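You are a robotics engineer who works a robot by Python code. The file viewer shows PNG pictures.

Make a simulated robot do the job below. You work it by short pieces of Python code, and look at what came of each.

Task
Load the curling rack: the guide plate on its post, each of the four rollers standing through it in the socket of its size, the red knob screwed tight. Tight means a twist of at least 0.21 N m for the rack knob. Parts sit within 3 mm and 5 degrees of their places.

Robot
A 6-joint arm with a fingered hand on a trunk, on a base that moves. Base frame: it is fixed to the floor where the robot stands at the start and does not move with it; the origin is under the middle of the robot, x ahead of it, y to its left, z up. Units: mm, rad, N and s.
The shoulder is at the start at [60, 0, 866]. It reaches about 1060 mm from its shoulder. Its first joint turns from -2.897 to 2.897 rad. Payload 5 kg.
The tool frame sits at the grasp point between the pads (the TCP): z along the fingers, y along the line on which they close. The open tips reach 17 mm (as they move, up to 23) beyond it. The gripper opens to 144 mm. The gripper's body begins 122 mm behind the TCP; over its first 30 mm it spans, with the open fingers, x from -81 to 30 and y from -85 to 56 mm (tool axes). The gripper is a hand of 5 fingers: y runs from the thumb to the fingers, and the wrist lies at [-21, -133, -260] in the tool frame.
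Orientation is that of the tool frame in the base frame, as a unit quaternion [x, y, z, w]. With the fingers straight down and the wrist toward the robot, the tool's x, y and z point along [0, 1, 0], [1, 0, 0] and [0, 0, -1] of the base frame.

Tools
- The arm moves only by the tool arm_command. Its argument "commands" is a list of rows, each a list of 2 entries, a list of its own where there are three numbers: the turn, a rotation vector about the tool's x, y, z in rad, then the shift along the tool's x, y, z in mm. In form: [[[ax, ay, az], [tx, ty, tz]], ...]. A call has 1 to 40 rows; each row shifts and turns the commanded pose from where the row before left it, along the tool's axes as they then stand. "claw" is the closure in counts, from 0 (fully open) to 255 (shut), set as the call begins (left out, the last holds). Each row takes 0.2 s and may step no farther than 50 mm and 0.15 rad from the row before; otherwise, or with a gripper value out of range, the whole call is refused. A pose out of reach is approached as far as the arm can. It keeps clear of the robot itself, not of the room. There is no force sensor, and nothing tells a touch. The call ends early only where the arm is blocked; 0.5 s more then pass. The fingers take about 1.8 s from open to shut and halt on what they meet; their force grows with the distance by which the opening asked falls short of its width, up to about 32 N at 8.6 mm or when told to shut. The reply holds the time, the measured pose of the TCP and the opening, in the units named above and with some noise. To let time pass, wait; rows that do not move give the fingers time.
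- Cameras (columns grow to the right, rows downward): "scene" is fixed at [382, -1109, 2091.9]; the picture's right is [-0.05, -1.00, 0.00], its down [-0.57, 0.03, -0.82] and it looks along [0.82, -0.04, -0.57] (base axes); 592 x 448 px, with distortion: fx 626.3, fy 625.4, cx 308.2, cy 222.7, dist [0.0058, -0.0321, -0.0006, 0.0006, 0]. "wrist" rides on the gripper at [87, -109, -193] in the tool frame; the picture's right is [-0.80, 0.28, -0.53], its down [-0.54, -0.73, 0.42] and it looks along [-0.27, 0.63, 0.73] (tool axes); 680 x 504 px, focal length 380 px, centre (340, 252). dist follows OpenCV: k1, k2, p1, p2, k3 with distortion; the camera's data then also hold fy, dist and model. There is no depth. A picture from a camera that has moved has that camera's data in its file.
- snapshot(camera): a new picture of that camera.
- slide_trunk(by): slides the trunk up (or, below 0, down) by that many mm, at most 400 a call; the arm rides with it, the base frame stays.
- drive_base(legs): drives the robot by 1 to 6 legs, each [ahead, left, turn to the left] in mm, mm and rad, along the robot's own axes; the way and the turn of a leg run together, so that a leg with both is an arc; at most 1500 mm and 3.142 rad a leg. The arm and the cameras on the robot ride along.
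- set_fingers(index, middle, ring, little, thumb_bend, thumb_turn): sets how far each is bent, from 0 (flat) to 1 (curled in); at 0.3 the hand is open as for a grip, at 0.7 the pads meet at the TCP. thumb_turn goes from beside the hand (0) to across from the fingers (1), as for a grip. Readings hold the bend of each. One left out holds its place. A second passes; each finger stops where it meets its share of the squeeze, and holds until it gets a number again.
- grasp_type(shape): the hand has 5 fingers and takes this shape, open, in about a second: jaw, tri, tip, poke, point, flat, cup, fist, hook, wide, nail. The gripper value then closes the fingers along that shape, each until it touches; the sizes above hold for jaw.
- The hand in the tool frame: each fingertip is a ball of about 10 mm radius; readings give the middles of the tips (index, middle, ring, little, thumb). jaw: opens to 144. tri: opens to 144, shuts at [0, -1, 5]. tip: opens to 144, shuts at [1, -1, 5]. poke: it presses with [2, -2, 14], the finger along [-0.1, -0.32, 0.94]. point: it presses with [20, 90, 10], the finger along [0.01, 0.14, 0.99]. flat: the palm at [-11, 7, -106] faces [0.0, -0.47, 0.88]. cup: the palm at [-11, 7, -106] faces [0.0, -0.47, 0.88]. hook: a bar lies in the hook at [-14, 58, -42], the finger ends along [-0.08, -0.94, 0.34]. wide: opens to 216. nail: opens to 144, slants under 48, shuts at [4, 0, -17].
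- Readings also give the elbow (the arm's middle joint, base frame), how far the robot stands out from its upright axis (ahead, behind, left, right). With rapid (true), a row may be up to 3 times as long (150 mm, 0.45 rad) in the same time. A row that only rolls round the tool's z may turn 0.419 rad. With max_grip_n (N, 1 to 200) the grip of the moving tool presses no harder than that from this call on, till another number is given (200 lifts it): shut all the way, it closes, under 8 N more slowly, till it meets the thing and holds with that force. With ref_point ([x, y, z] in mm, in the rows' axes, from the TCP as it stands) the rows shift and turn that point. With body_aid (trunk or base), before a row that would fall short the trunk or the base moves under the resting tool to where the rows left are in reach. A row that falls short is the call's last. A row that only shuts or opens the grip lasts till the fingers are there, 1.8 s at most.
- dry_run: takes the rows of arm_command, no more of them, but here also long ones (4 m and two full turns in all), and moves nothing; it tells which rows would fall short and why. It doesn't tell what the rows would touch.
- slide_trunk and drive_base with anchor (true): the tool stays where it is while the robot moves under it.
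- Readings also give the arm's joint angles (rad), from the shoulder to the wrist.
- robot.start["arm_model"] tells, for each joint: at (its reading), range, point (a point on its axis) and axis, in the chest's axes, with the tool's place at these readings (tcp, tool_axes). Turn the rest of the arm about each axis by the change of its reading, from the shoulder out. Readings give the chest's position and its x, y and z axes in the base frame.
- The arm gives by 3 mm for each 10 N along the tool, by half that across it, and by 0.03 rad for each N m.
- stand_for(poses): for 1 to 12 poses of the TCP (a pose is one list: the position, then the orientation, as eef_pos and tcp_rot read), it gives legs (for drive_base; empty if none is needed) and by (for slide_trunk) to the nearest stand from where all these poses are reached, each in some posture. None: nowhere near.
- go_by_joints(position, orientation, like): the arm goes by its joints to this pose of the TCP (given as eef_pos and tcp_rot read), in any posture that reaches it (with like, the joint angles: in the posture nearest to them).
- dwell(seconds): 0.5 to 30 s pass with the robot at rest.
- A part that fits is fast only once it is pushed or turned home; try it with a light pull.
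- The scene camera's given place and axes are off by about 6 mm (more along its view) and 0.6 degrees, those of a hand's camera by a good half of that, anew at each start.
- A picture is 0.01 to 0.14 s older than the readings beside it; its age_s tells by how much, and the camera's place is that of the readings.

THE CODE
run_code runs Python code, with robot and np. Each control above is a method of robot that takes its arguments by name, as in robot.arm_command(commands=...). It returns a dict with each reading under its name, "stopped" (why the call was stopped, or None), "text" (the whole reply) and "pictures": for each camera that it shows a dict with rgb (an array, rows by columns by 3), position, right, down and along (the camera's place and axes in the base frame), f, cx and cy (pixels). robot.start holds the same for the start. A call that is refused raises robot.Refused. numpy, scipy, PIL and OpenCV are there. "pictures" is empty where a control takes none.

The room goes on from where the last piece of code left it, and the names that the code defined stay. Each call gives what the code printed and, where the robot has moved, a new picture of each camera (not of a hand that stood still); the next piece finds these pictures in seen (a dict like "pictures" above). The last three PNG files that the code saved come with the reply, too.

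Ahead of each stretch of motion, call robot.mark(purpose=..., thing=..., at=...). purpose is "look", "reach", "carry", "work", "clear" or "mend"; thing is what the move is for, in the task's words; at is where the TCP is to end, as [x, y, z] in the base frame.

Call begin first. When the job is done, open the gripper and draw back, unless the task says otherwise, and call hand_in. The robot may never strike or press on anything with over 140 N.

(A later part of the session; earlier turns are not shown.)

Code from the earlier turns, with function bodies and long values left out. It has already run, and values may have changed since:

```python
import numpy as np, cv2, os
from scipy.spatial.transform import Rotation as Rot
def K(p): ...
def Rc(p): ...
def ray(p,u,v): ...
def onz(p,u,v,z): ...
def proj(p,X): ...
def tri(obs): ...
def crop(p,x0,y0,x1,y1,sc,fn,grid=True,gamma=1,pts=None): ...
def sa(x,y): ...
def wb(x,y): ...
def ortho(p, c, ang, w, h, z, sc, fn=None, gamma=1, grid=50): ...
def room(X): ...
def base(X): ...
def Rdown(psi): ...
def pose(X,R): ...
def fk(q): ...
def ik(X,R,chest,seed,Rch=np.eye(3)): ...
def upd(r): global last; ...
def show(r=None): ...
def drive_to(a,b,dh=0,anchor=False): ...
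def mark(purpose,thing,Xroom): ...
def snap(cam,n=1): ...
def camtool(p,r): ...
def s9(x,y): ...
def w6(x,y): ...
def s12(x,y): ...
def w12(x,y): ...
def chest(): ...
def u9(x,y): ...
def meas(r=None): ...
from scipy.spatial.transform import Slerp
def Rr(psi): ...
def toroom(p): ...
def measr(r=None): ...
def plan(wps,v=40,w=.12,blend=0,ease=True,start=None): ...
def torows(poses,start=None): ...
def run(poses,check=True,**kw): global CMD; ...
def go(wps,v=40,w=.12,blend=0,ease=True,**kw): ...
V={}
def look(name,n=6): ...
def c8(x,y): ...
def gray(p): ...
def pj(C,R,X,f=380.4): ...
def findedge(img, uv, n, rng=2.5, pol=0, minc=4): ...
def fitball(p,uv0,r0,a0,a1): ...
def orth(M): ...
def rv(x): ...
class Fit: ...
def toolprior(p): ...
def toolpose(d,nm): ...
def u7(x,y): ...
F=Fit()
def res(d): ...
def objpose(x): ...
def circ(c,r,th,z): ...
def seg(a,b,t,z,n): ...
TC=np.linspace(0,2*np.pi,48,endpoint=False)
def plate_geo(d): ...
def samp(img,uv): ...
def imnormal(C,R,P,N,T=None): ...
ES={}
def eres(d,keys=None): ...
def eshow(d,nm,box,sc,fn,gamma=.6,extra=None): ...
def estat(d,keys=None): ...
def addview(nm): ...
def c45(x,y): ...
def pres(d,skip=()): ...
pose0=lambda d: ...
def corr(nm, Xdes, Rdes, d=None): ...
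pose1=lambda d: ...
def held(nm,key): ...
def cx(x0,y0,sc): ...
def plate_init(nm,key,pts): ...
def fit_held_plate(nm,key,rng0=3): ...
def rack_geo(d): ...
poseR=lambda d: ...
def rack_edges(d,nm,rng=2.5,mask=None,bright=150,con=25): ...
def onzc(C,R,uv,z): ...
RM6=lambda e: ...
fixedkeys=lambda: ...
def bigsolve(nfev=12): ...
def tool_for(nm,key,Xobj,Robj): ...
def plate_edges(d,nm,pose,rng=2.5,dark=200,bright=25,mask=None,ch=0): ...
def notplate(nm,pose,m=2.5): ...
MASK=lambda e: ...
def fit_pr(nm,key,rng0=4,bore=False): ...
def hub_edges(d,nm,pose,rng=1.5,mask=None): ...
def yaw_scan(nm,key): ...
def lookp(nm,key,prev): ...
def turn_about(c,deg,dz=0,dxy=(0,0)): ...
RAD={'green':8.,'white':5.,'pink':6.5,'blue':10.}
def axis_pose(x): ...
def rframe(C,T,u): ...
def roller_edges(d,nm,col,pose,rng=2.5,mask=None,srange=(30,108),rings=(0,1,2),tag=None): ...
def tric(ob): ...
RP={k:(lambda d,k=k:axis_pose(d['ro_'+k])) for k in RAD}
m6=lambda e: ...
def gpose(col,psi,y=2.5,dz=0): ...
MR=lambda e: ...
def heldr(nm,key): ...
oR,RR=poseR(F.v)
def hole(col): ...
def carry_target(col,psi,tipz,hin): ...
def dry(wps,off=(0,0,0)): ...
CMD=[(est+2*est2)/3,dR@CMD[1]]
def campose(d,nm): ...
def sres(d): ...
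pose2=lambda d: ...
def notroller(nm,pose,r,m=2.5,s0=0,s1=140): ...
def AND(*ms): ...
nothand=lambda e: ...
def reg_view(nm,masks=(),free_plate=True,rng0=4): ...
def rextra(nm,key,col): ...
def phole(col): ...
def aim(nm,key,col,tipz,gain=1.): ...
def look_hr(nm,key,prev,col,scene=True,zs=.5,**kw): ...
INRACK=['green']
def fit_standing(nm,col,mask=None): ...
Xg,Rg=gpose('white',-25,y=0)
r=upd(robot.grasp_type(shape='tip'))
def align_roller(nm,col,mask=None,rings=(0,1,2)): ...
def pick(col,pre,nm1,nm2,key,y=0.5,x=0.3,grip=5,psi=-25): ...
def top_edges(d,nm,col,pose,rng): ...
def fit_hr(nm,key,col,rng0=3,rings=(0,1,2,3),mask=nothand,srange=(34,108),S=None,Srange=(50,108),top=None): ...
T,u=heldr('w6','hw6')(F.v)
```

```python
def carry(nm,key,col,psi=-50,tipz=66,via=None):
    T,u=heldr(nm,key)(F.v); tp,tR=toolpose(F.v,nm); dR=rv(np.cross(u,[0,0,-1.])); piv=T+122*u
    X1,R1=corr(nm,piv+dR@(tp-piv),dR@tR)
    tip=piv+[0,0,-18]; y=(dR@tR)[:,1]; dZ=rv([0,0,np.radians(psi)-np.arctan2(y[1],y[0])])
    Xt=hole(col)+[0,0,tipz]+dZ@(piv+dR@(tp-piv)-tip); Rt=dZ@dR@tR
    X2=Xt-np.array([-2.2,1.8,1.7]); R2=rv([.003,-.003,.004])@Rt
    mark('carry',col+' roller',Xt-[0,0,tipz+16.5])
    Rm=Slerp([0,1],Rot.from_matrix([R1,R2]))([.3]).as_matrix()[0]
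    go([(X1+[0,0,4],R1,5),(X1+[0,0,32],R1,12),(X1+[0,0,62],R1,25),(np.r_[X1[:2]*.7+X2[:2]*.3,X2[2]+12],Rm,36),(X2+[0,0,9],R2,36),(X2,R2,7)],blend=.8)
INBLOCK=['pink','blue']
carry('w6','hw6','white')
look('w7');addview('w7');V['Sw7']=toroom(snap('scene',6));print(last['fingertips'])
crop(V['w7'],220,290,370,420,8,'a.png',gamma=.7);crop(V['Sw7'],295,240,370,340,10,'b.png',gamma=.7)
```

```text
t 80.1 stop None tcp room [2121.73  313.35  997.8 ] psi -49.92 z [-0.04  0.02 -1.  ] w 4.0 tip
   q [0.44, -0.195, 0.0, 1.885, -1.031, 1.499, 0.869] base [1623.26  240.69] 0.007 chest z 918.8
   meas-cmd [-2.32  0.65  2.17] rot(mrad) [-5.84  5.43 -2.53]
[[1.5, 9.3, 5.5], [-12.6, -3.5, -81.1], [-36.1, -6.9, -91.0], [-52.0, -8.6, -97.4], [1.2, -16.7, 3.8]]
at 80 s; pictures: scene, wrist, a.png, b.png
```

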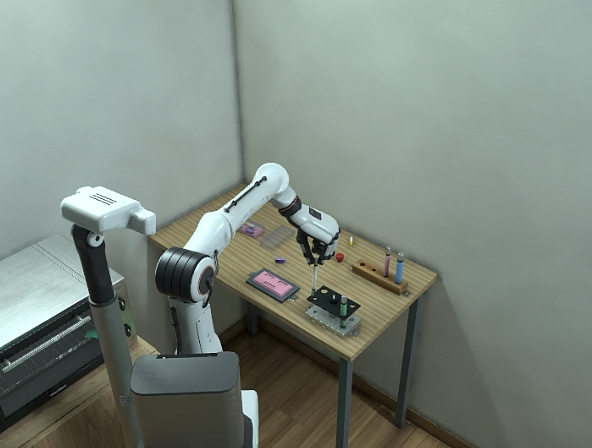

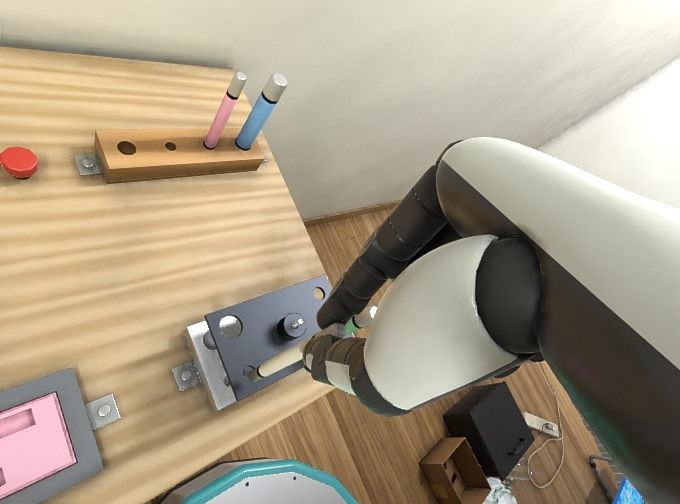

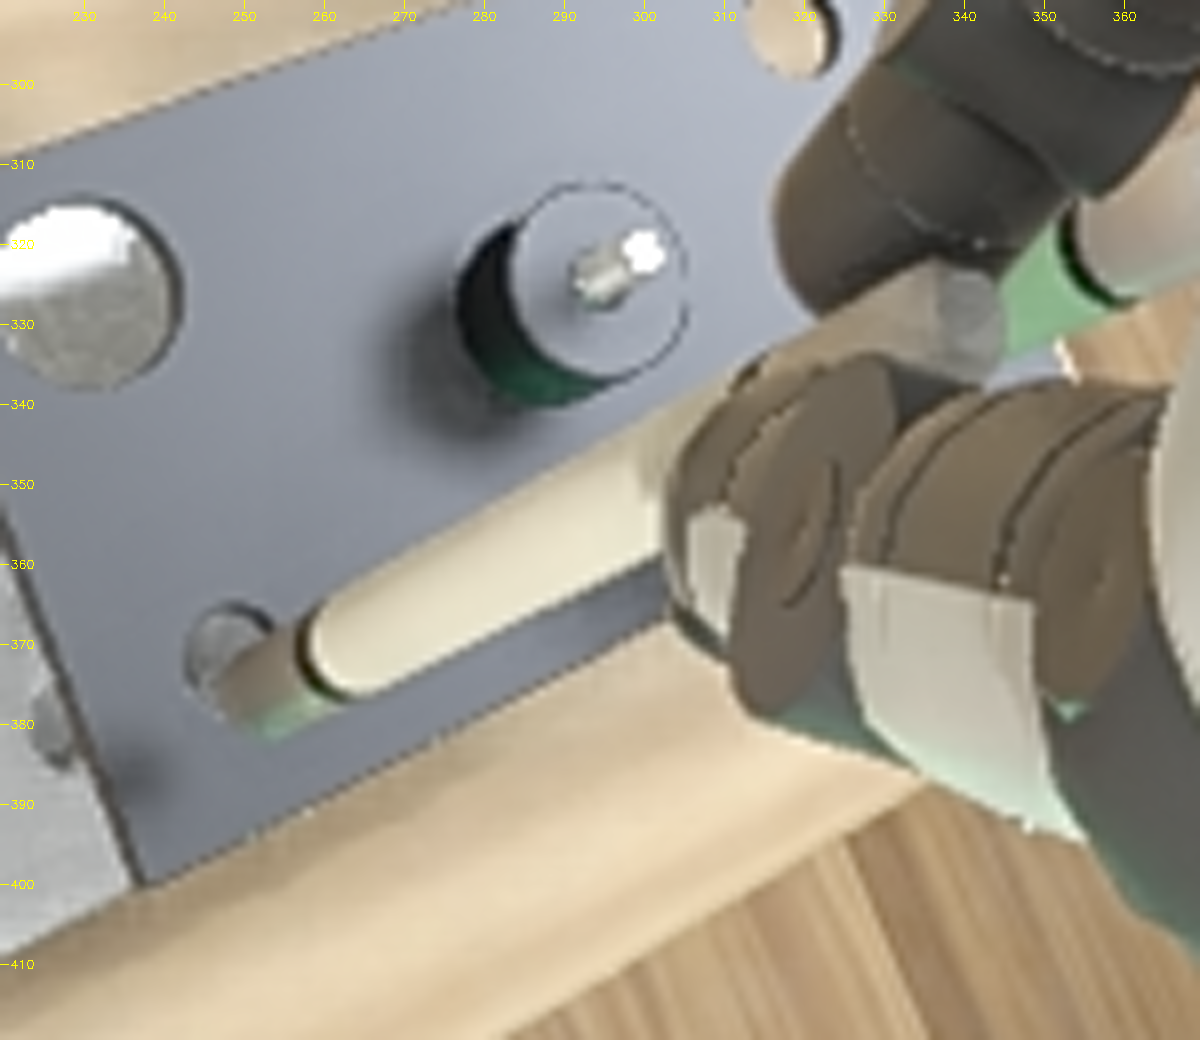

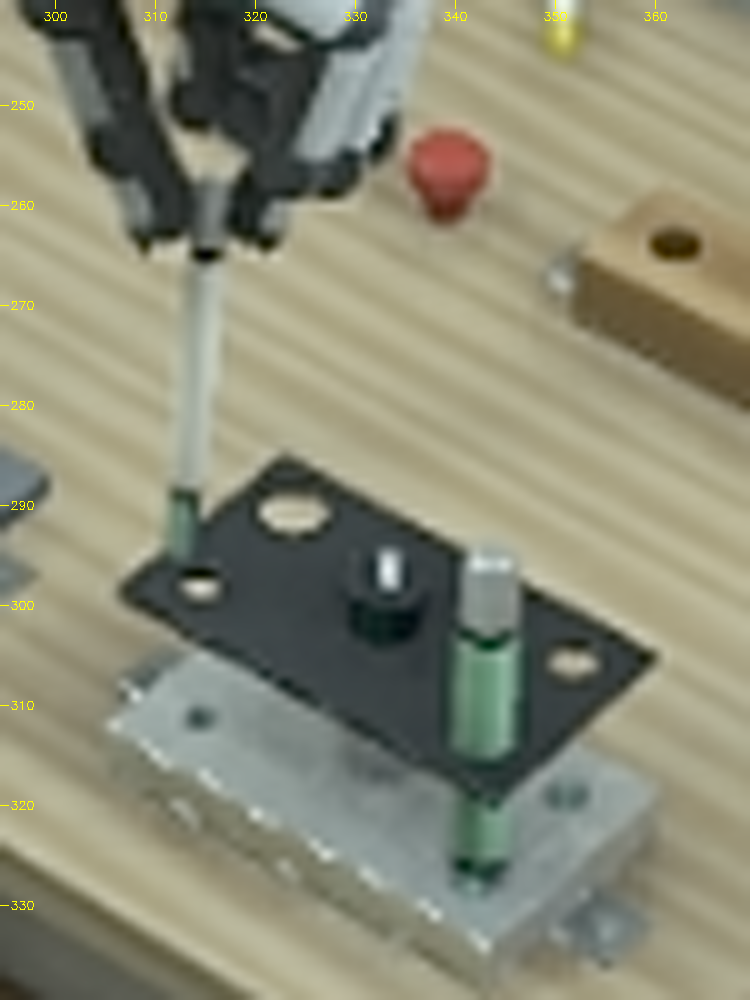

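```python
def tilt_scan(nm,key,col):
    # coarse search for the lean by the dark lower ring
    g=gray(V[nm]); C,R=campose(F.v,nm); x0=F.v[key].copy(); best=[]; A=np.radians(np.linspace(-60,60,9))
    for tx in np.arange(-70,71,3.):
        for ty in np.arange(-70,71,3.):
            F.v[key]=np.r_[x0[:3],tx,ty]; T,u=heldr(nm,key)(F.v); w,l,D=rframe(C,T,u); arc=T+RAD[col]*(np.outer(np.cos(A),w)+np.outer(np.sin(A),l))
            v=[samp(g,pj(C,R,arc+s_*u)).mean() for s_ in (108,113.5,119.5)]
            best.append((v[0]+.5*v[2]-1.5*v[1],tx,ty))
    F.v[key]=np.r_[x0[:3],max(best)[1:]]
def fit_all(nm,key,prev,col,scene=True,zs=.4,scan=True,xy=2,**kw):
    F.add(key,F.v[prev],[xy,xy,zs,60,60])
    if scan: tilt_scan(nm,key,col)
    reg_view(nm,[lambda:notroller(nm,heldr(nm,key),RAD[col],4)])
    S='S'+nm if scene else None
    fit_hr(nm,key,col,S=S,**kw); print('plate hole - socket',(phole(col)-hole(col))[:2],last['fingertips'])
    eshow(F.v,nm,(200,290,370,420),7,'a.png',gamma=.7,extra=rextra(nm,key,col))
    if S: eshow(F.v,S,(295,240,370,340),9,'b.png',gamma=.7,extra=rextra(nm,key,col))
def look_hr(nm,key,prev,col,scene=True,**kw):
    look(nm);addview(nm)
    if scene: V['S'+nm]=toroom(snap('scene',6))
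    fit_all(nm,key,prev,col,scene=scene,**kw)
HANDPOLY=np.array([(314,312),(325,288),(345,250),(375,205),(440,135),(680,135),(680,504),(600,504),(520,380),(400,420),(365,405),(345,395),(310,382),(300,362),(301,345),(312,333),(322,329)],np.float32)
fit_all('w7','hw7','hw6','white',rings=(2,3),top=(341,330.3),Srange=(32,108))
```

```text
('w7', 'plate') 163 mean -0.03 rms 0.21
('w7', 'rack') 86 mean 0.10 rms 0.17
plate [-0.1   0.04 54.28] [-89.69   2.63  -0.36] view [-0.07  1.85 -0.57  1.74  0.68  0.71] tool-cmd [-2.19  2.14  1.8 ] [-2.67  5.36 -2.27]
w7side:48/0.09 w7ring2:5/0.43 w7ring3:5/0.18 Sw7side:56/0.44 top res [-0.05 -0.89]
in hand [ -0.29  -2.31  -8.33 -10.74   7.72] [0.18 0.23 0.29 1.72 2.19] b [0.31] 
 top-hole [  1.28  -0.66 206.24] tip-hole [-4.17  0.29 66.35] axis mrad [-38.93   6.81]
plate hole - socket [-0.39 -0.08] [[1.5, 9.3, 5.5], [-12.6, -3.5, -81.1], [-36.1, -6.9, -91.0], [-52.0, -8.6, -97.4], [1.2, -16.7, 3.8]]
at 80 s; pictures: a.png, b.png
```

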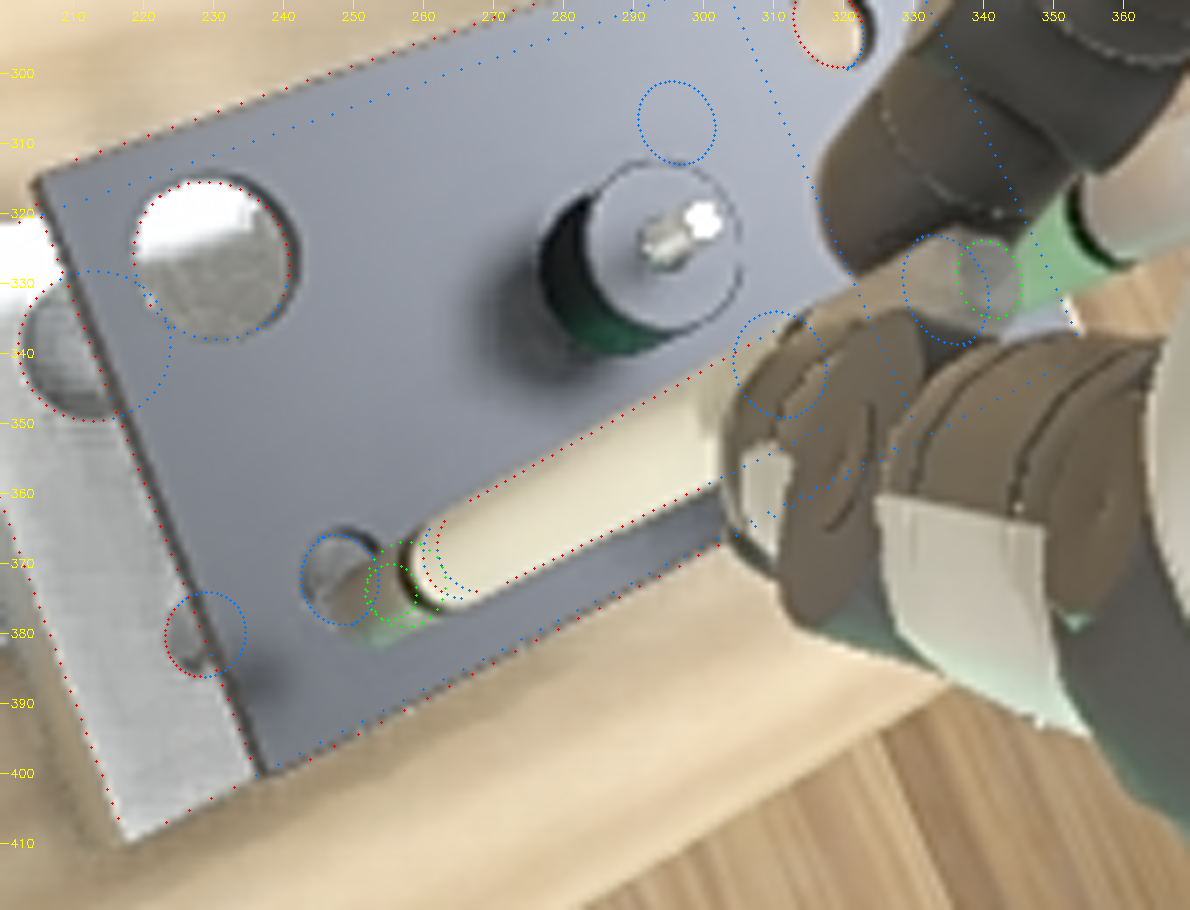

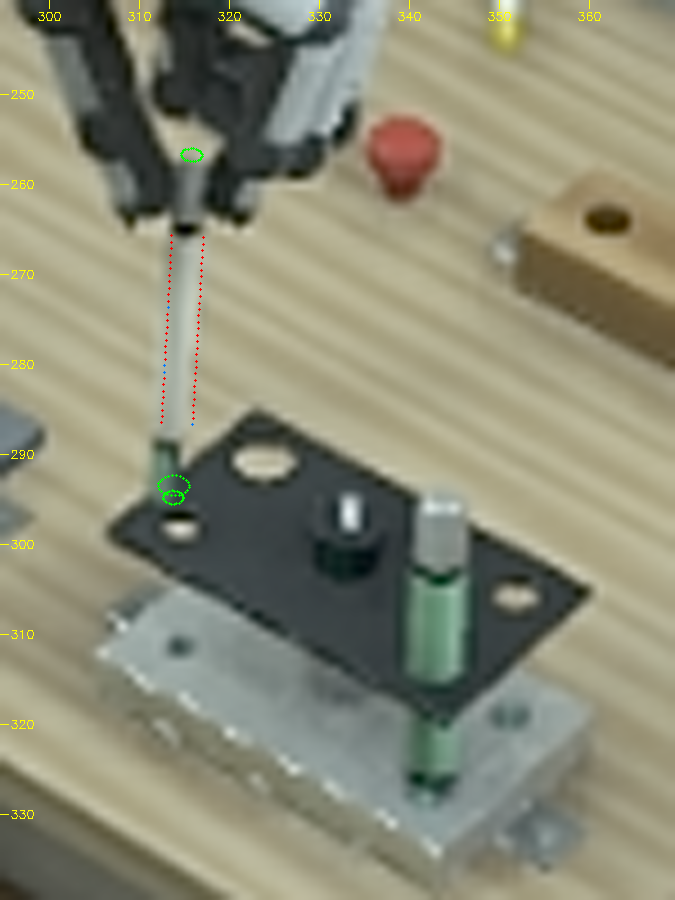

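```python
fit_all('w7','hw7','hw6','white',scene=False,rings=(2,3),top=(341,330.3),rng0=2)
eshow(F.v,'w7',(235,310,355,395),10,'a.png',gamma=.7,extra=rextra('w7','hw7','white'))
ES.pop(('Sw7','H','side'))
T,u=heldr('w7','hw7')(F.v)
eshow(F.v,'Sw7',(300,250,335,305),18,'b.png',gamma=.7,extra=np.vstack([T+s_*u+circ((0,0),5,TC[::3],0)[0] for s_ in (0,25,113.5,137)]))
```

```text
('w7', 'plate') 163 mean -0.03 rms 0.21
('w7', 'rack') 86 mean 0.09 rms 0.17
plate [-0.15  0.06 54.31] [-89.68   2.54  -0.4 ] view [-0.14  1.88 -0.53  1.67  0.58  0.8 ] tool-cmd [-2.26  2.16  1.83] [-2.74  5.26 -2.18]
w7side:49/0.12 w7ring2:4/0.06 w7ring3:0/0.00 top res [-0.16 -0.42]
in hand [-0.39 -2.53 -8.17  3.56 -4.43] [0.24 0.31 0.4  2.02 2.87] b [0.25] 
 top-hole [  0.98  -0.53 206.13] tip-hole [-4.02  3.   66.26] axis mrad [-35.72  25.24]
plate hole - socket [-0.44 -0.07] [[1.5, 9.3, 5.5], [-12.6, -3.5, -81.1], [-36.1, -6.9, -91.0], [-52.0, -8.6, -97.4], [1.2, -16.7, 3.8]]
at 80 s; pictures: a.png, b.png
```

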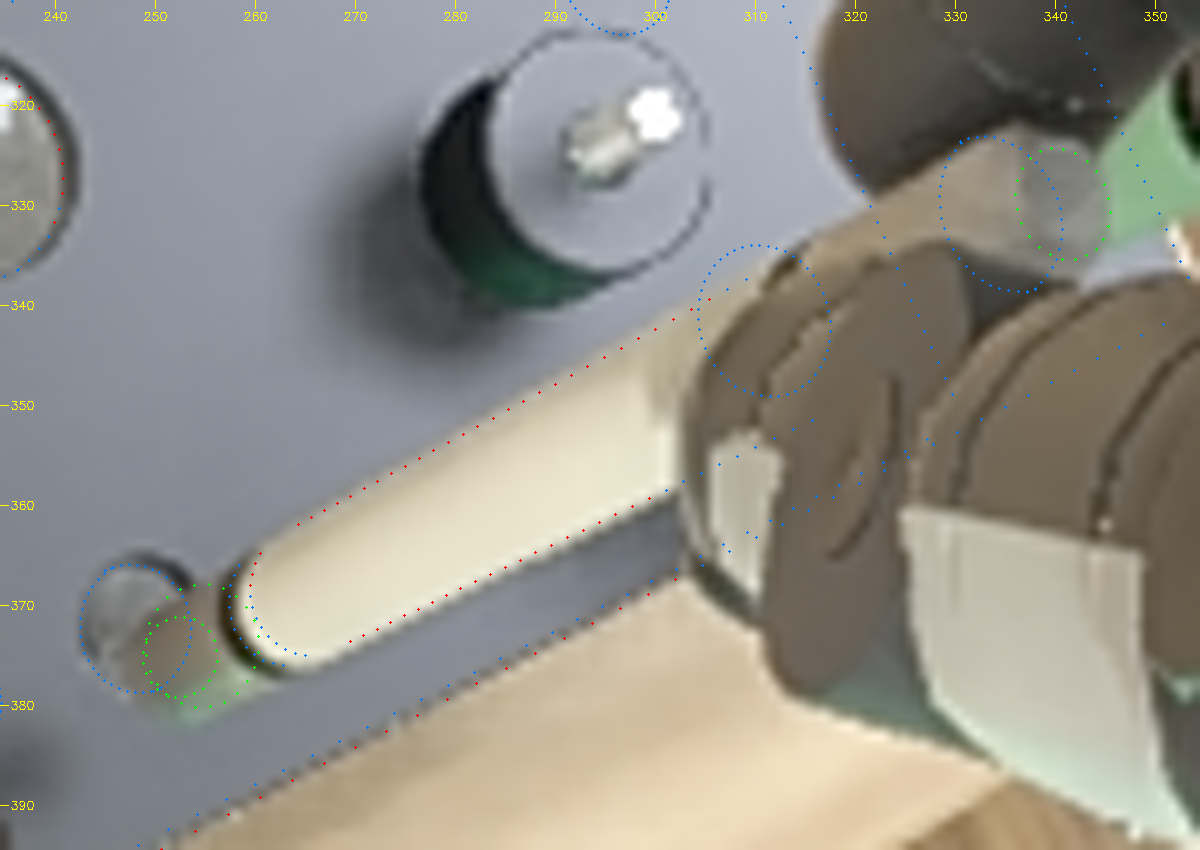

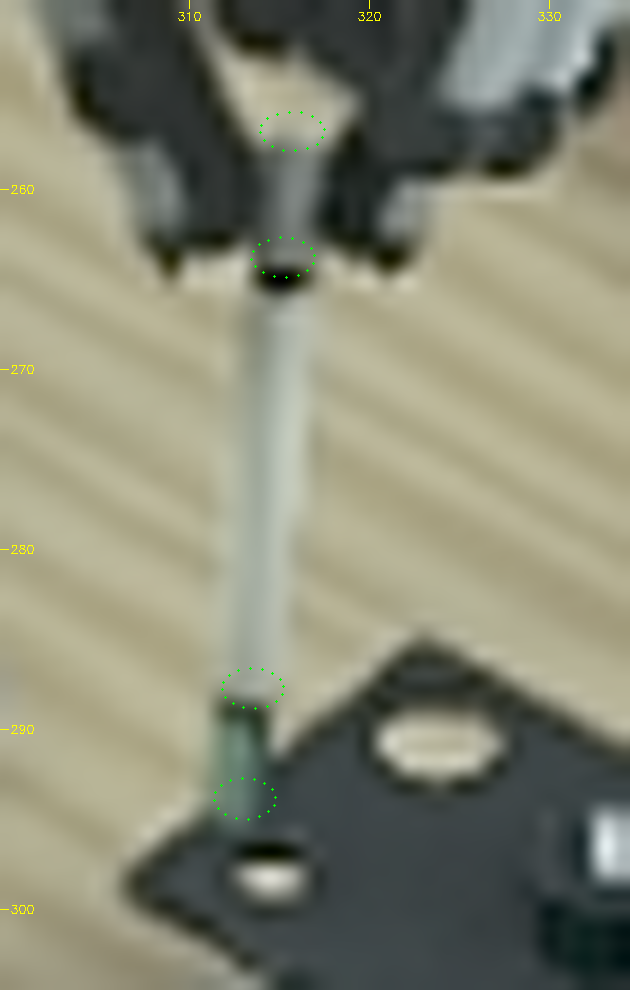

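```python
def fit_all(nm,key,prev,col,scene=True,zs=.4,scan=True,xy=2,top=None,**kw):
    F.add(key,F.v[prev],[xy,xy,zs,60,60])
    if top is not None: F.solve(lambda d:(pj(*campose(d,nm),heldr(nm,key)(d)[0])[0]-top)/.25,free=[key])
    if scan: tilt_scan(nm,key,col); F.pri[key][0][3:]=F.v[key][3:]
    reg_view(nm,[lambda:notroller(nm,heldr(nm,key),RAD[col],4)])
    S='S'+nm if scene else None
    fit_hr(nm,key,col,S=S,top=top,**kw); print('plate hole - socket',(phole(col)-hole(col))[:2],last['fingertips'])
    eshow(F.v,nm,(230,300,360,400),9,'a.png',gamma=.7,extra=rextra(nm,key,col))
    if 'S'+nm in V:
        T,u=heldr(nm,key)(F.v); c=pj(*campose(F.v,'S'+nm),T+80*u)[0].astype(int)
        eshow(F.v,'S'+nm,(c[0]-20,c[1]-28,c[0]+20,c[1]+28),15,'b.png',gamma=.7,extra=np.vstack([T+s_*u+circ((0,0),RAD[col],TC[::3],0)[0] for s_ in (0,25,113.5,137)]))
fit_all('w7','hw7','hw6','white',scene=False,rings=(2,3),top=(341,330.3),rng0=2)
```

```text
('w7', 'plate') 164 mean -0.03 rms 0.21
('w7', 'rack') 86 mean 0.09 rms 0.17
plate [-0.15  0.06 54.31] [-89.68   2.6   -0.51] view [-0.13  1.87 -0.54  1.69  0.59  0.79] tool-cmd [-2.25  2.16  1.83] [-2.72  5.27 -2.19]
w7side:50/0.10 w7ring2:13/0.13 w7ring3:13/0.19 top res [-0.18 -0.79]
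in hand [ -0.3   -2.32  -8.18   8.37 -16.44] [0.24 0.32 0.39 1.76 2.33] b [0.24] 
 top-hole [  1.19  -0.63 206.12] tip-hole [-4.38  4.62 66.33] axis mrad [-39.77  37.54]
plate hole - socket [-0.44 -0.06] [[1.5, 9.3, 5.5], [-12.6, -3.5, -81.1], [-36.1, -6.9, -91.0], [-52.0, -8.6, -97.4], [1.2, -16.7, 3.8]]
at 80 s; pictures: a.png, b.png
```

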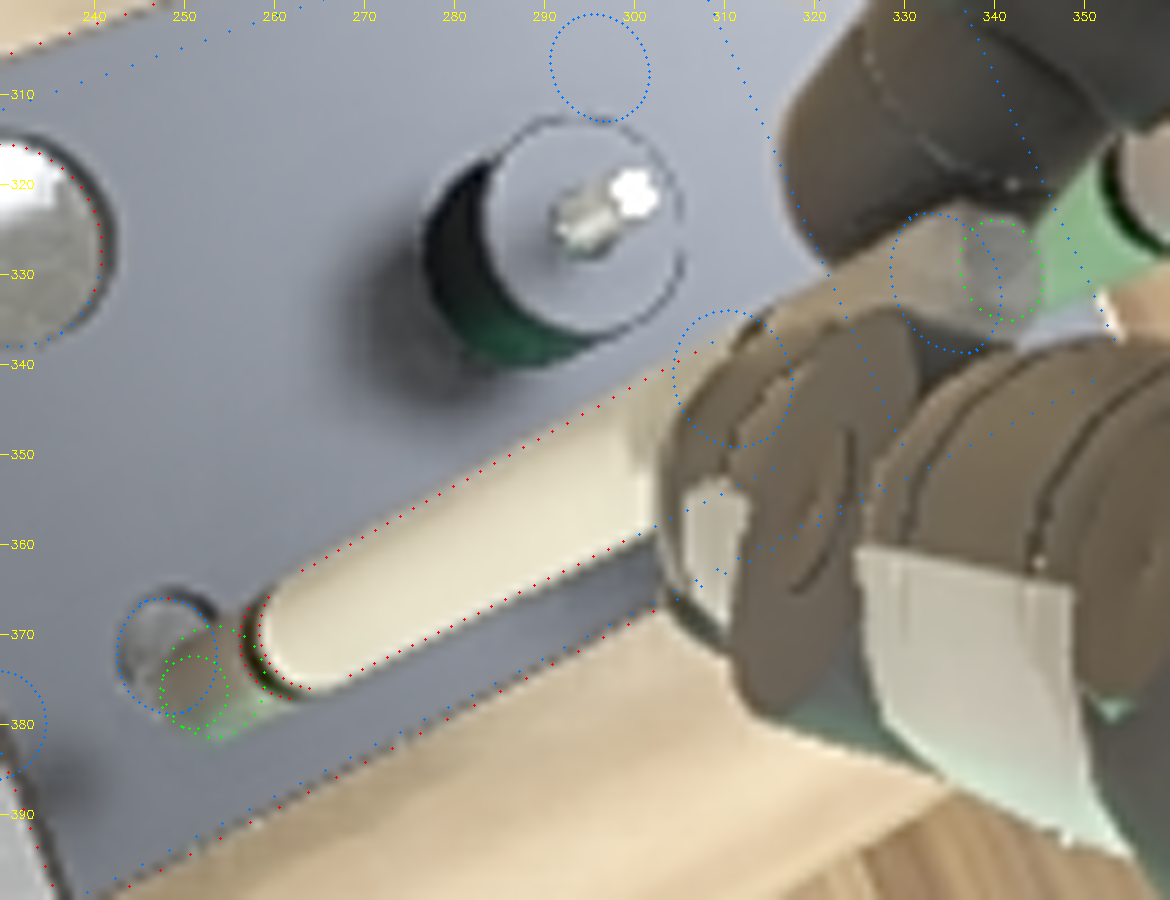

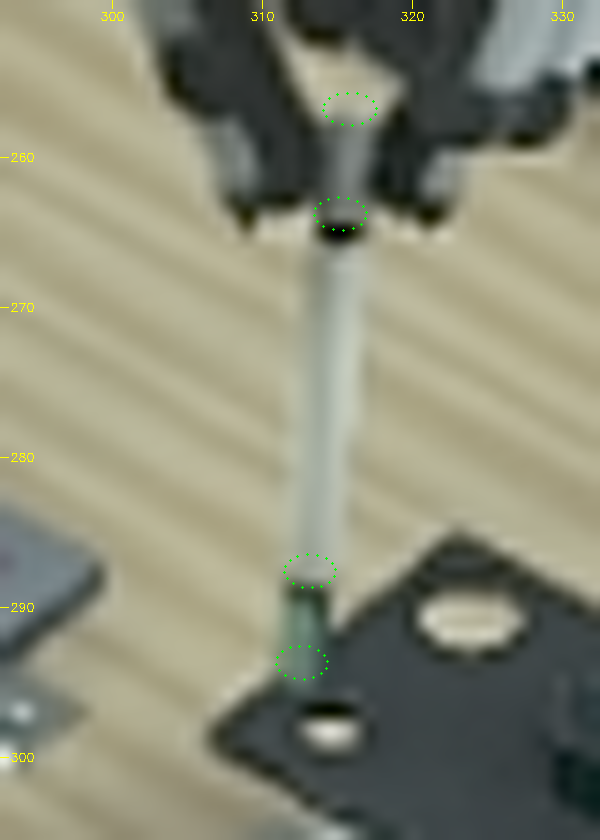

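```python
X,R=aim('w7','hw7','white',57.5,gain=.95)
go([(X+[0,0,4],R,4),(X,R,4)],w=.02)
look_hr('w8','hw8','hw7','white',scene=False,rings=(2,3),top=(341,330),rng0=2)
```

```text
t 81.6 stop None tcp room [2121.66  313.28  988.5 ] psi -49.9 z [ 0.   -0.02 -1.  ] w 4.0 tip
   q [0.408, -0.211, 0.0, 1.939, -1.08, 1.464, 0.953] base [1623.26  240.69] 0.007 chest z 918.8
   meas-cmd [-1.57  0.53  1.37] rot(mrad) [-5.26  4.4  -2.32]
('w8', 'plate') 166 mean -0.02 rms 0.19
('w8', 'rack') 92 mean 0.12 rms 0.20
plate [-0.24  0.18 54.55] [-89.7    2.82  -0.11] view [ 0.02  1.13 -0.16  0.98  0.76  0.78] tool-cmd [-1.52  2.02  0.83] [-2.81  5.23 -2.06]
w8side:50/0.12 w8ring2:13/0.14 w8ring3:13/0.21 top res [-0.2  -1.67]
in hand [ -0.03  -1.67  -8.22   5.29 -24.62] [0.24 0.33 0.39 1.79 2.52] b [0.28] 
 top-hole [  1.41  -0.76 196.55] tip-hole [ 0.07  0.09 56.56] axis mrad [-9.59  6.08]
plate hole - socket [-0.51  0.07] [[1.5, 9.3, 5.5], [-12.6, -3.5, -81.1], [-36.1, -6.9, -91.0], [-52.0, -8.6, -97.4], [1.2, -16.7, 3.8]]
at 82 s; pictures: scene, wrist, a.png
```

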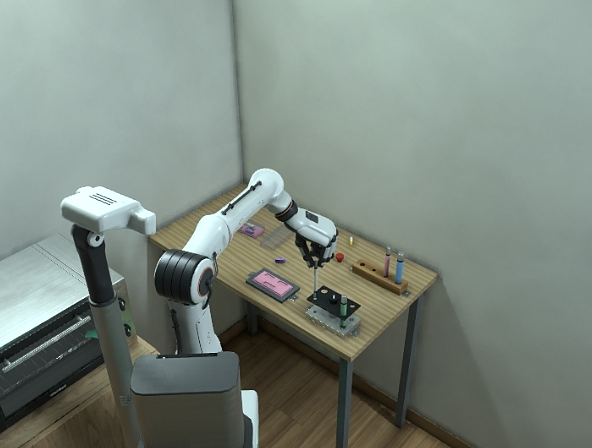

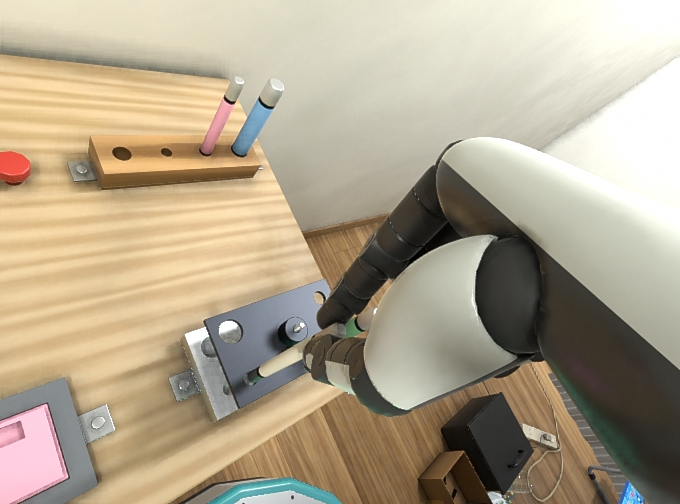

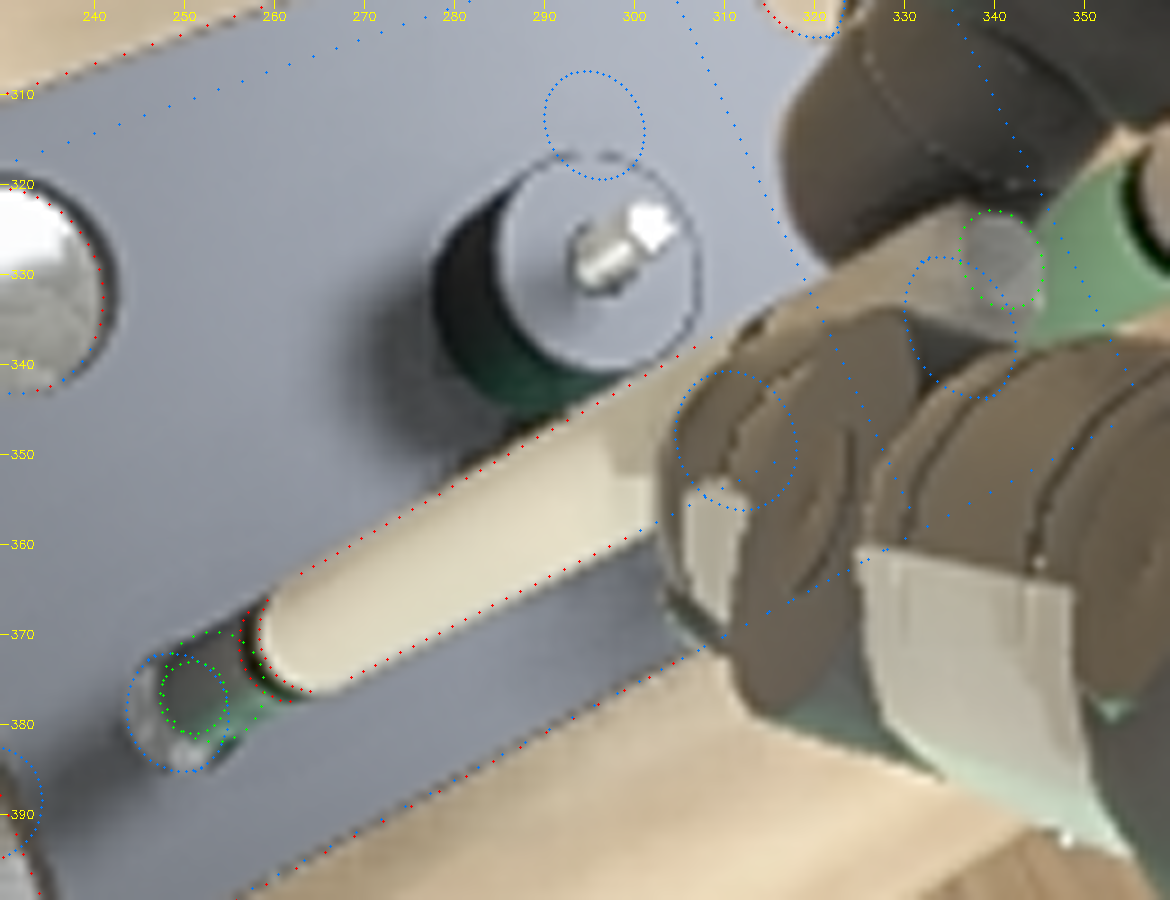

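```python
X=CMD[0].copy();R=CMD[1]
go([(X+[-.3,0,-7],R,2.3),(X+[-.4,.1,-14],R,4),(X+[-.9,.4,-53],R,9)],ease=False)
look_hr('w9','hw9','hw8','white',scene=False,scan=False,rings=(),top=(341,329.5),srange=(34,84),zs=.2)
S=snap('scene',6);crop(S,295,265,370,340,10,'b.png',gamma=.7)
```

```text
t 84.1 stop None tcp room [2119.55  313.65  935.8 ] psi -49.9 z [ 0.   -0.02 -1.  ] w 4.0 tip
   q [0.408, -0.195, 0.0, 2.054, -1.068, 1.337, 1.087] base [1623.26  240.69] 0.007 chest z 918.8
   meas-cmd [-2.78  0.51  1.67] rot(mrad) [-5.26  4.4  -2.32]
('w9', 'plate') 110 mean 0.02 rms 0.19
('w9', 'rack') 78 mean 0.04 rms 0.17
plate [-0.22  0.32 54.79] [-89.63  -0.44  -1.84] view [ 0.59  1.47 -0.42  0.96 -0.05  0.84] tool-cmd [-2.05  2.2   1.39] [-3.    4.48 -1.43]
w9side:37/0.18 top res [-0.19 -2.16]
in hand [  0.16  -1.09  -8.22 -55.97  35.56] [ 0.2   0.36  0.2  26.85 37.93] b [0.16] 
 top-hole [  0.49  -0.5  144.12] tip-hole [ -1.87 -11.62   4.59] axis mrad [-16.84 -79.44]
plate hole - socket [-0.55  0.18] [[1.5, 9.3, 5.5], [-12.6, -3.5, -81.1], [-36.1, -6.9, -91.0], [-52.0, -8.6, -97.4], [1.2, -16.7, 3.8]]
at 84 s; pictures: scene, wrist, a.png, b.png
```

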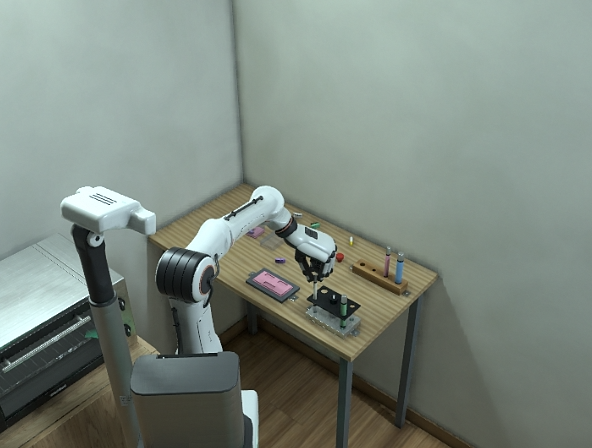

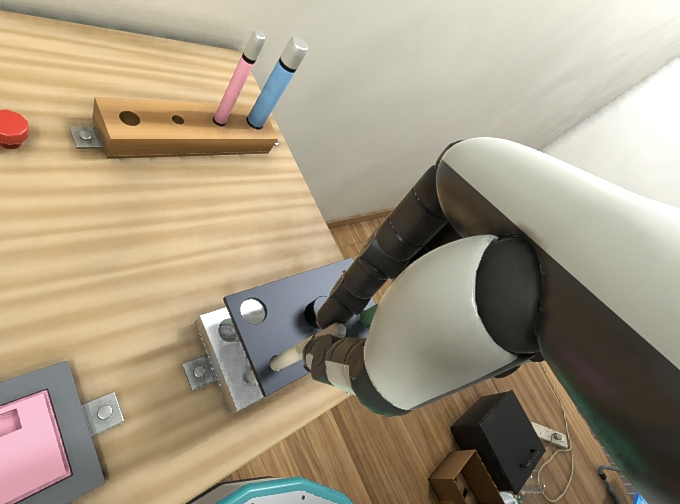

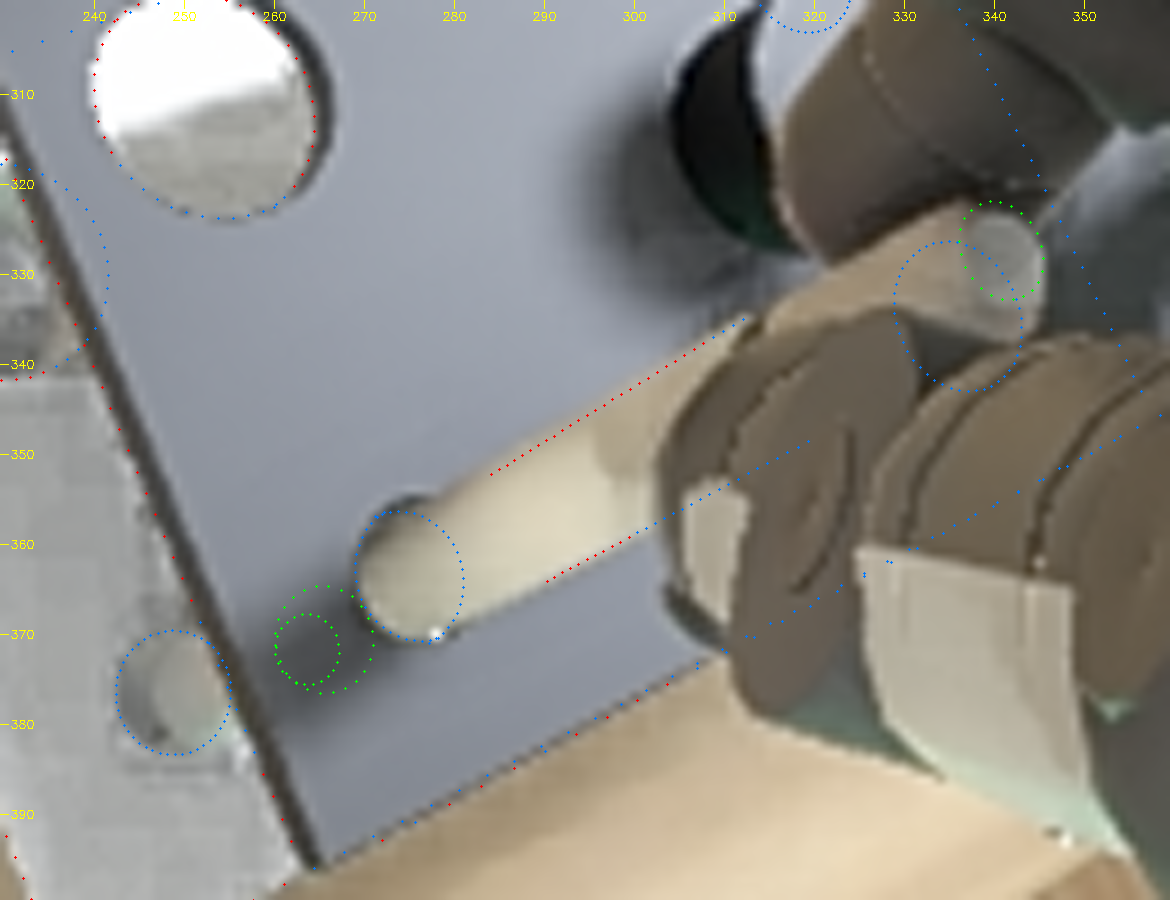

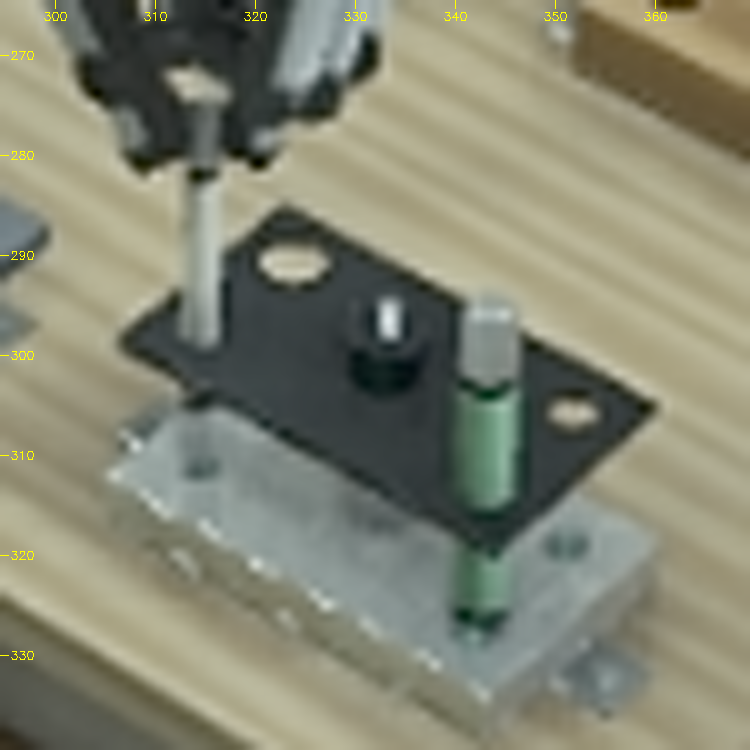

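```python
X=CMD[0].copy();R=CMD[1]
go([(X+[0,0,-9],R,2.5),(X+[0,0,-21.5],R,4)],ease=False)
look('w10');addview('w10');F.add('hw10',np.r_[F.v['hw8']]);reg_view('w10',[lambda:notroller('w10',heldr('w10','hw10'),5,4)])
T,u=heldr('w10','hw10')(F.v);print(T-hole('white'),last['fingertips'])
eshow(F.v,'w10',(230,280,360,400),8,'a.png',gamma=.7,extra=rextra('w10','hw10','white'))
S=snap('scene',6);crop(S,295,265,370,340,10,'b.png',gamma=.7)
```

```text
t 85.7 stop None tcp room [2120.27  313.76  915.4 ] psi -49.9 z [ 0.01 -0.02 -1.  ] w 4.1 tip
   q [0.408, -0.182, 0.0, 2.091, -1.066, 1.286, 1.141] base [1623.26  240.69] 0.007 chest z 918.9
   meas-cmd [-2.07  0.62  2.77] rot(mrad) [-3.94  2.9  -2.3 ]
('w10', 'plate') 107 mean -0.00 rms 0.21
('w10', 'rack') 83 mean 0.08 rms 0.20
plate [-0.23  0.28 54.6 ] [-89.59  -0.85  -1.91] view [ 0.54  1.54  0.05  0.59 -0.17 -0.39] tool-cmd [-1.34  1.52  2.15] [-2.99  3.57 -1.8 ]
[  0.68  -0.86 123.37] [[1.5, 9.3, 5.5], [-12.6, -3.5, -81.1], [-36.1, -6.9, -91.0], [-52.0, -8.6, -97.4], [1.2, -16.7, 3.8]]
at 86 s; pictures: scene, wrist, a.png, b.png
```

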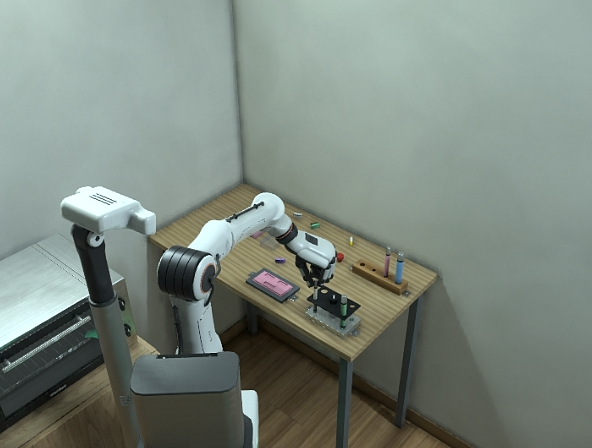

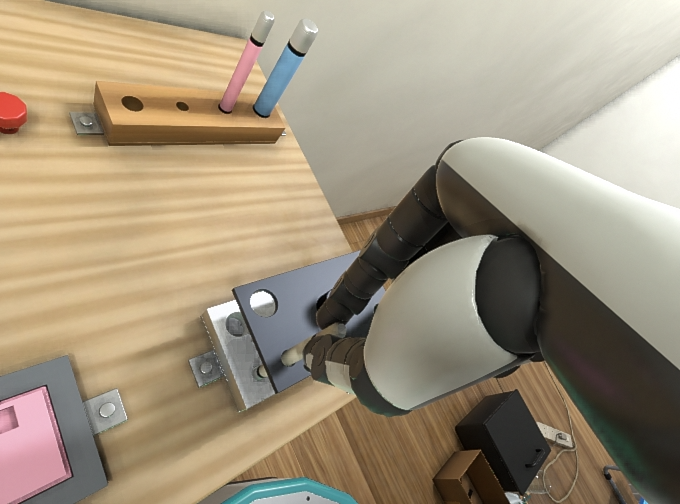

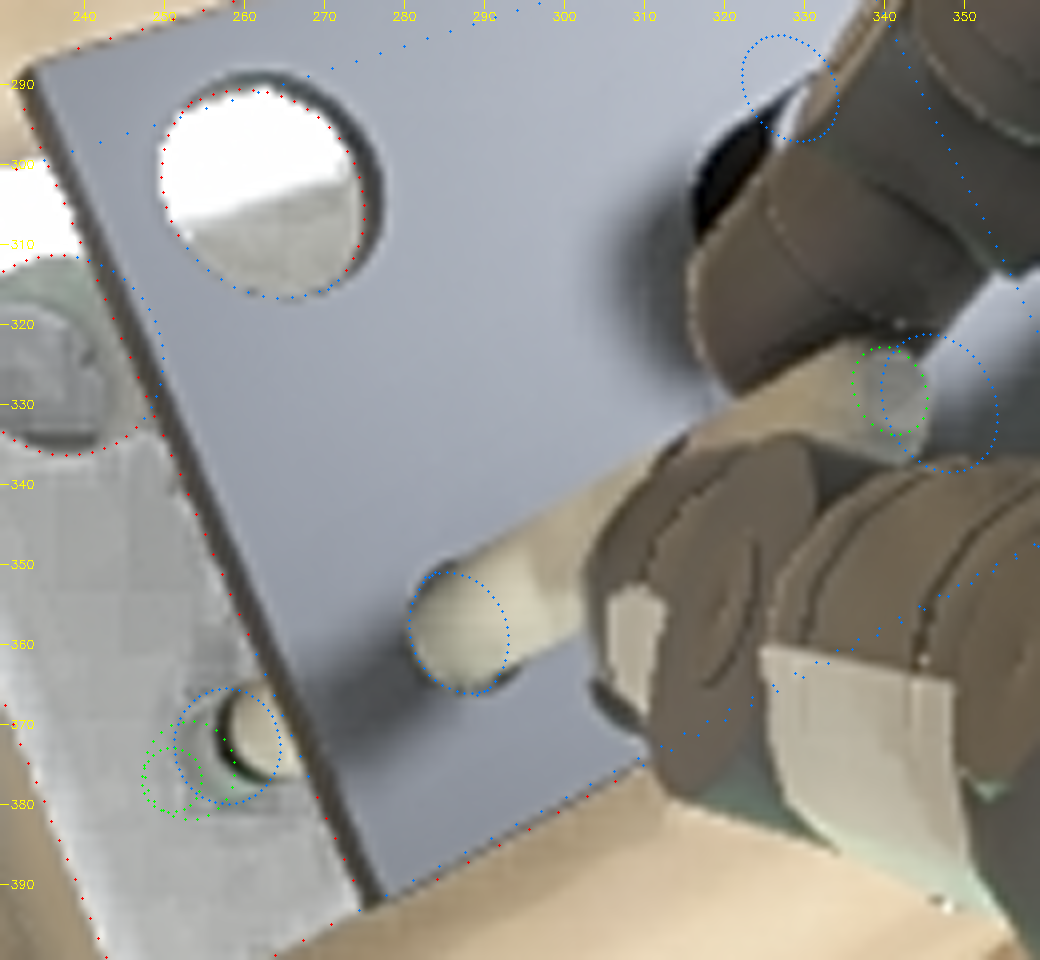

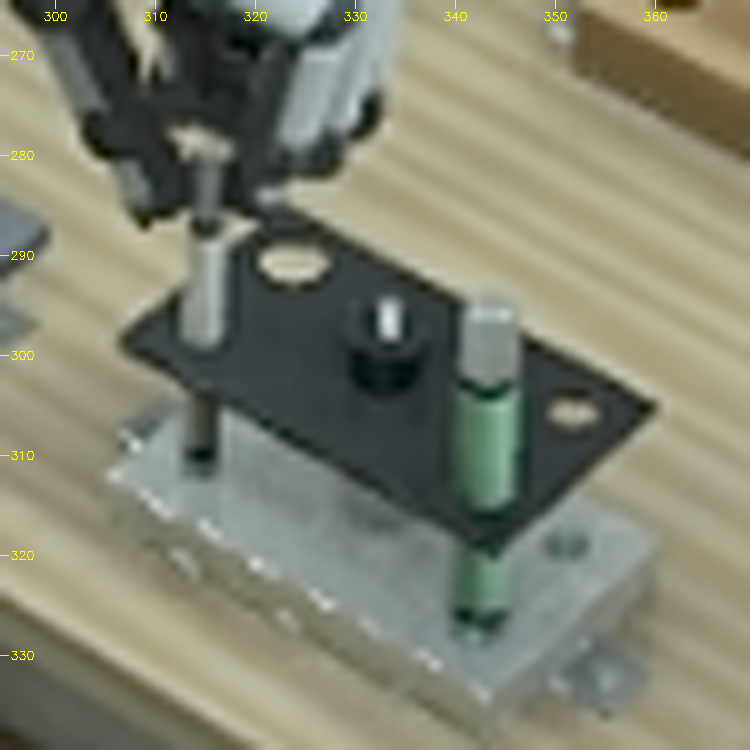

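```python
def release_and_next(col,nxt,nm,y,shape=None):
    mark('clear',col+' roller',CMD[0]+[0,0,50])
    run([tuple(CMD)],claw=190)
    look(nm+'r');addview(nm+'r')
    F.v['ro_'+col]=np.r_[hole(col)+[0,0,123],0,0];F.pri['ro_'+col]=(F.v['ro_'+col].copy(),np.array([1,1,5,10,10]))
    INRACK.append(col);reg_view(nm+'r');fit_standing(nm+'r',col,mask=lambda e:(e[:,1]<353))
    assert abs(F.v['ro_'+col][2]-oR[2]-123)<2.5
    if nxt is None: return
    Xg,Rg=gpose(nxt,-25,y=y); mark('reach',nxt+' roller',Xg); c0=CMD[0].copy()
    go([(c0+[0,0,24],None,14),(c0+[0,0,52],None,28),(np.r_[c0[:2]*.5+Xg[:2]*.5,Xg[2]+62],Rr(-37),40),(Xg+[0,0,54],Rg,40),(Xg+[0,0,32],Rg,15)],blend=.8)
    look(nm);addview(nm);align_roller(nm,nxt);print(last['fingertips'])
    eshow(F.v,nm,(220,250,400,420),6,'a.png',gamma=.7)
release_and_next('white','pink','k1',-2.5)
```

```text
t 87.4 stop None tcp room [2120.13  313.91  914.9 ] psi -49.9 z [ 0.01 -0.02 -1.  ] w 38.4 tip
   q [0.408, -0.18, 0.0, 2.093, -1.066, 1.286, 1.143] base [1623.26  240.69] 0.007 chest z 918.8
   meas-cmd [-2.2   0.77  2.27] rot(mrad) [-3.94  2.9  -2.3 ]
('k1r', 'plate') 110 mean -0.02 rms 0.20
('k1r', 'rack') 102 mean 0.08 rms 0.28
plate [-0.18  0.18 54.45] [-89.59  -1.04  -2.54] view [ 0.54  1.52  0.11  0.43 -0.12 -0.29] tool-cmd [-1.45  1.6   1.69] [-3.02  3.71 -1.84]
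white top rel socket [ -0.73  -0.21 123.73] [6.51 1.36] [0.11 0.62 0.78 2.55 6.01]
t 91.4 stop None tcp room [2387.29  240.39  948.3 ] psi -25.13 z [-0.01 -0.   -1.  ] w 38.5 tip
   q [0.754, 0.424, 0.0, 1.276, -0.611, 1.023, 0.298] base [1623.26  240.69] 0.007 chest z 917.9
   meas-cmd [-0.46 -0.9  -0.01] rot(mrad) [-2.47  6.77 -2.22]
pink [2385.49  242.34  924.31   -2.89    1.93] view [-0.91  1.33 -0.37  0.88  0.5  -0.  ] top in tool [ 0.25 -1.08 24.5 ] tool-cmd [-1.19  0.39  0.5 ] [-0.68  8.18 -1.61]
('k1', 'pink', 'side') 60 mean 0.06 rms 0.38
('k1', 'pink', 'ring0') 13 mean -0.05 rms 0.23
('k1', 'pink', 'ring1') 13 mean 0.05 rms 0.09
('k1', 'pink', 'ring2') 13 mean 0.10 rms 0.17
[[-0.4, 29.1, 5.6], [-12.5, -6.3, -67.3], [-35.5, -9.4, -79.5], [-51.8, -11.6, -87.3], [0.1, -29.5, 4.2]]
at 91 s; pictures: scene, wrist, a.png
```

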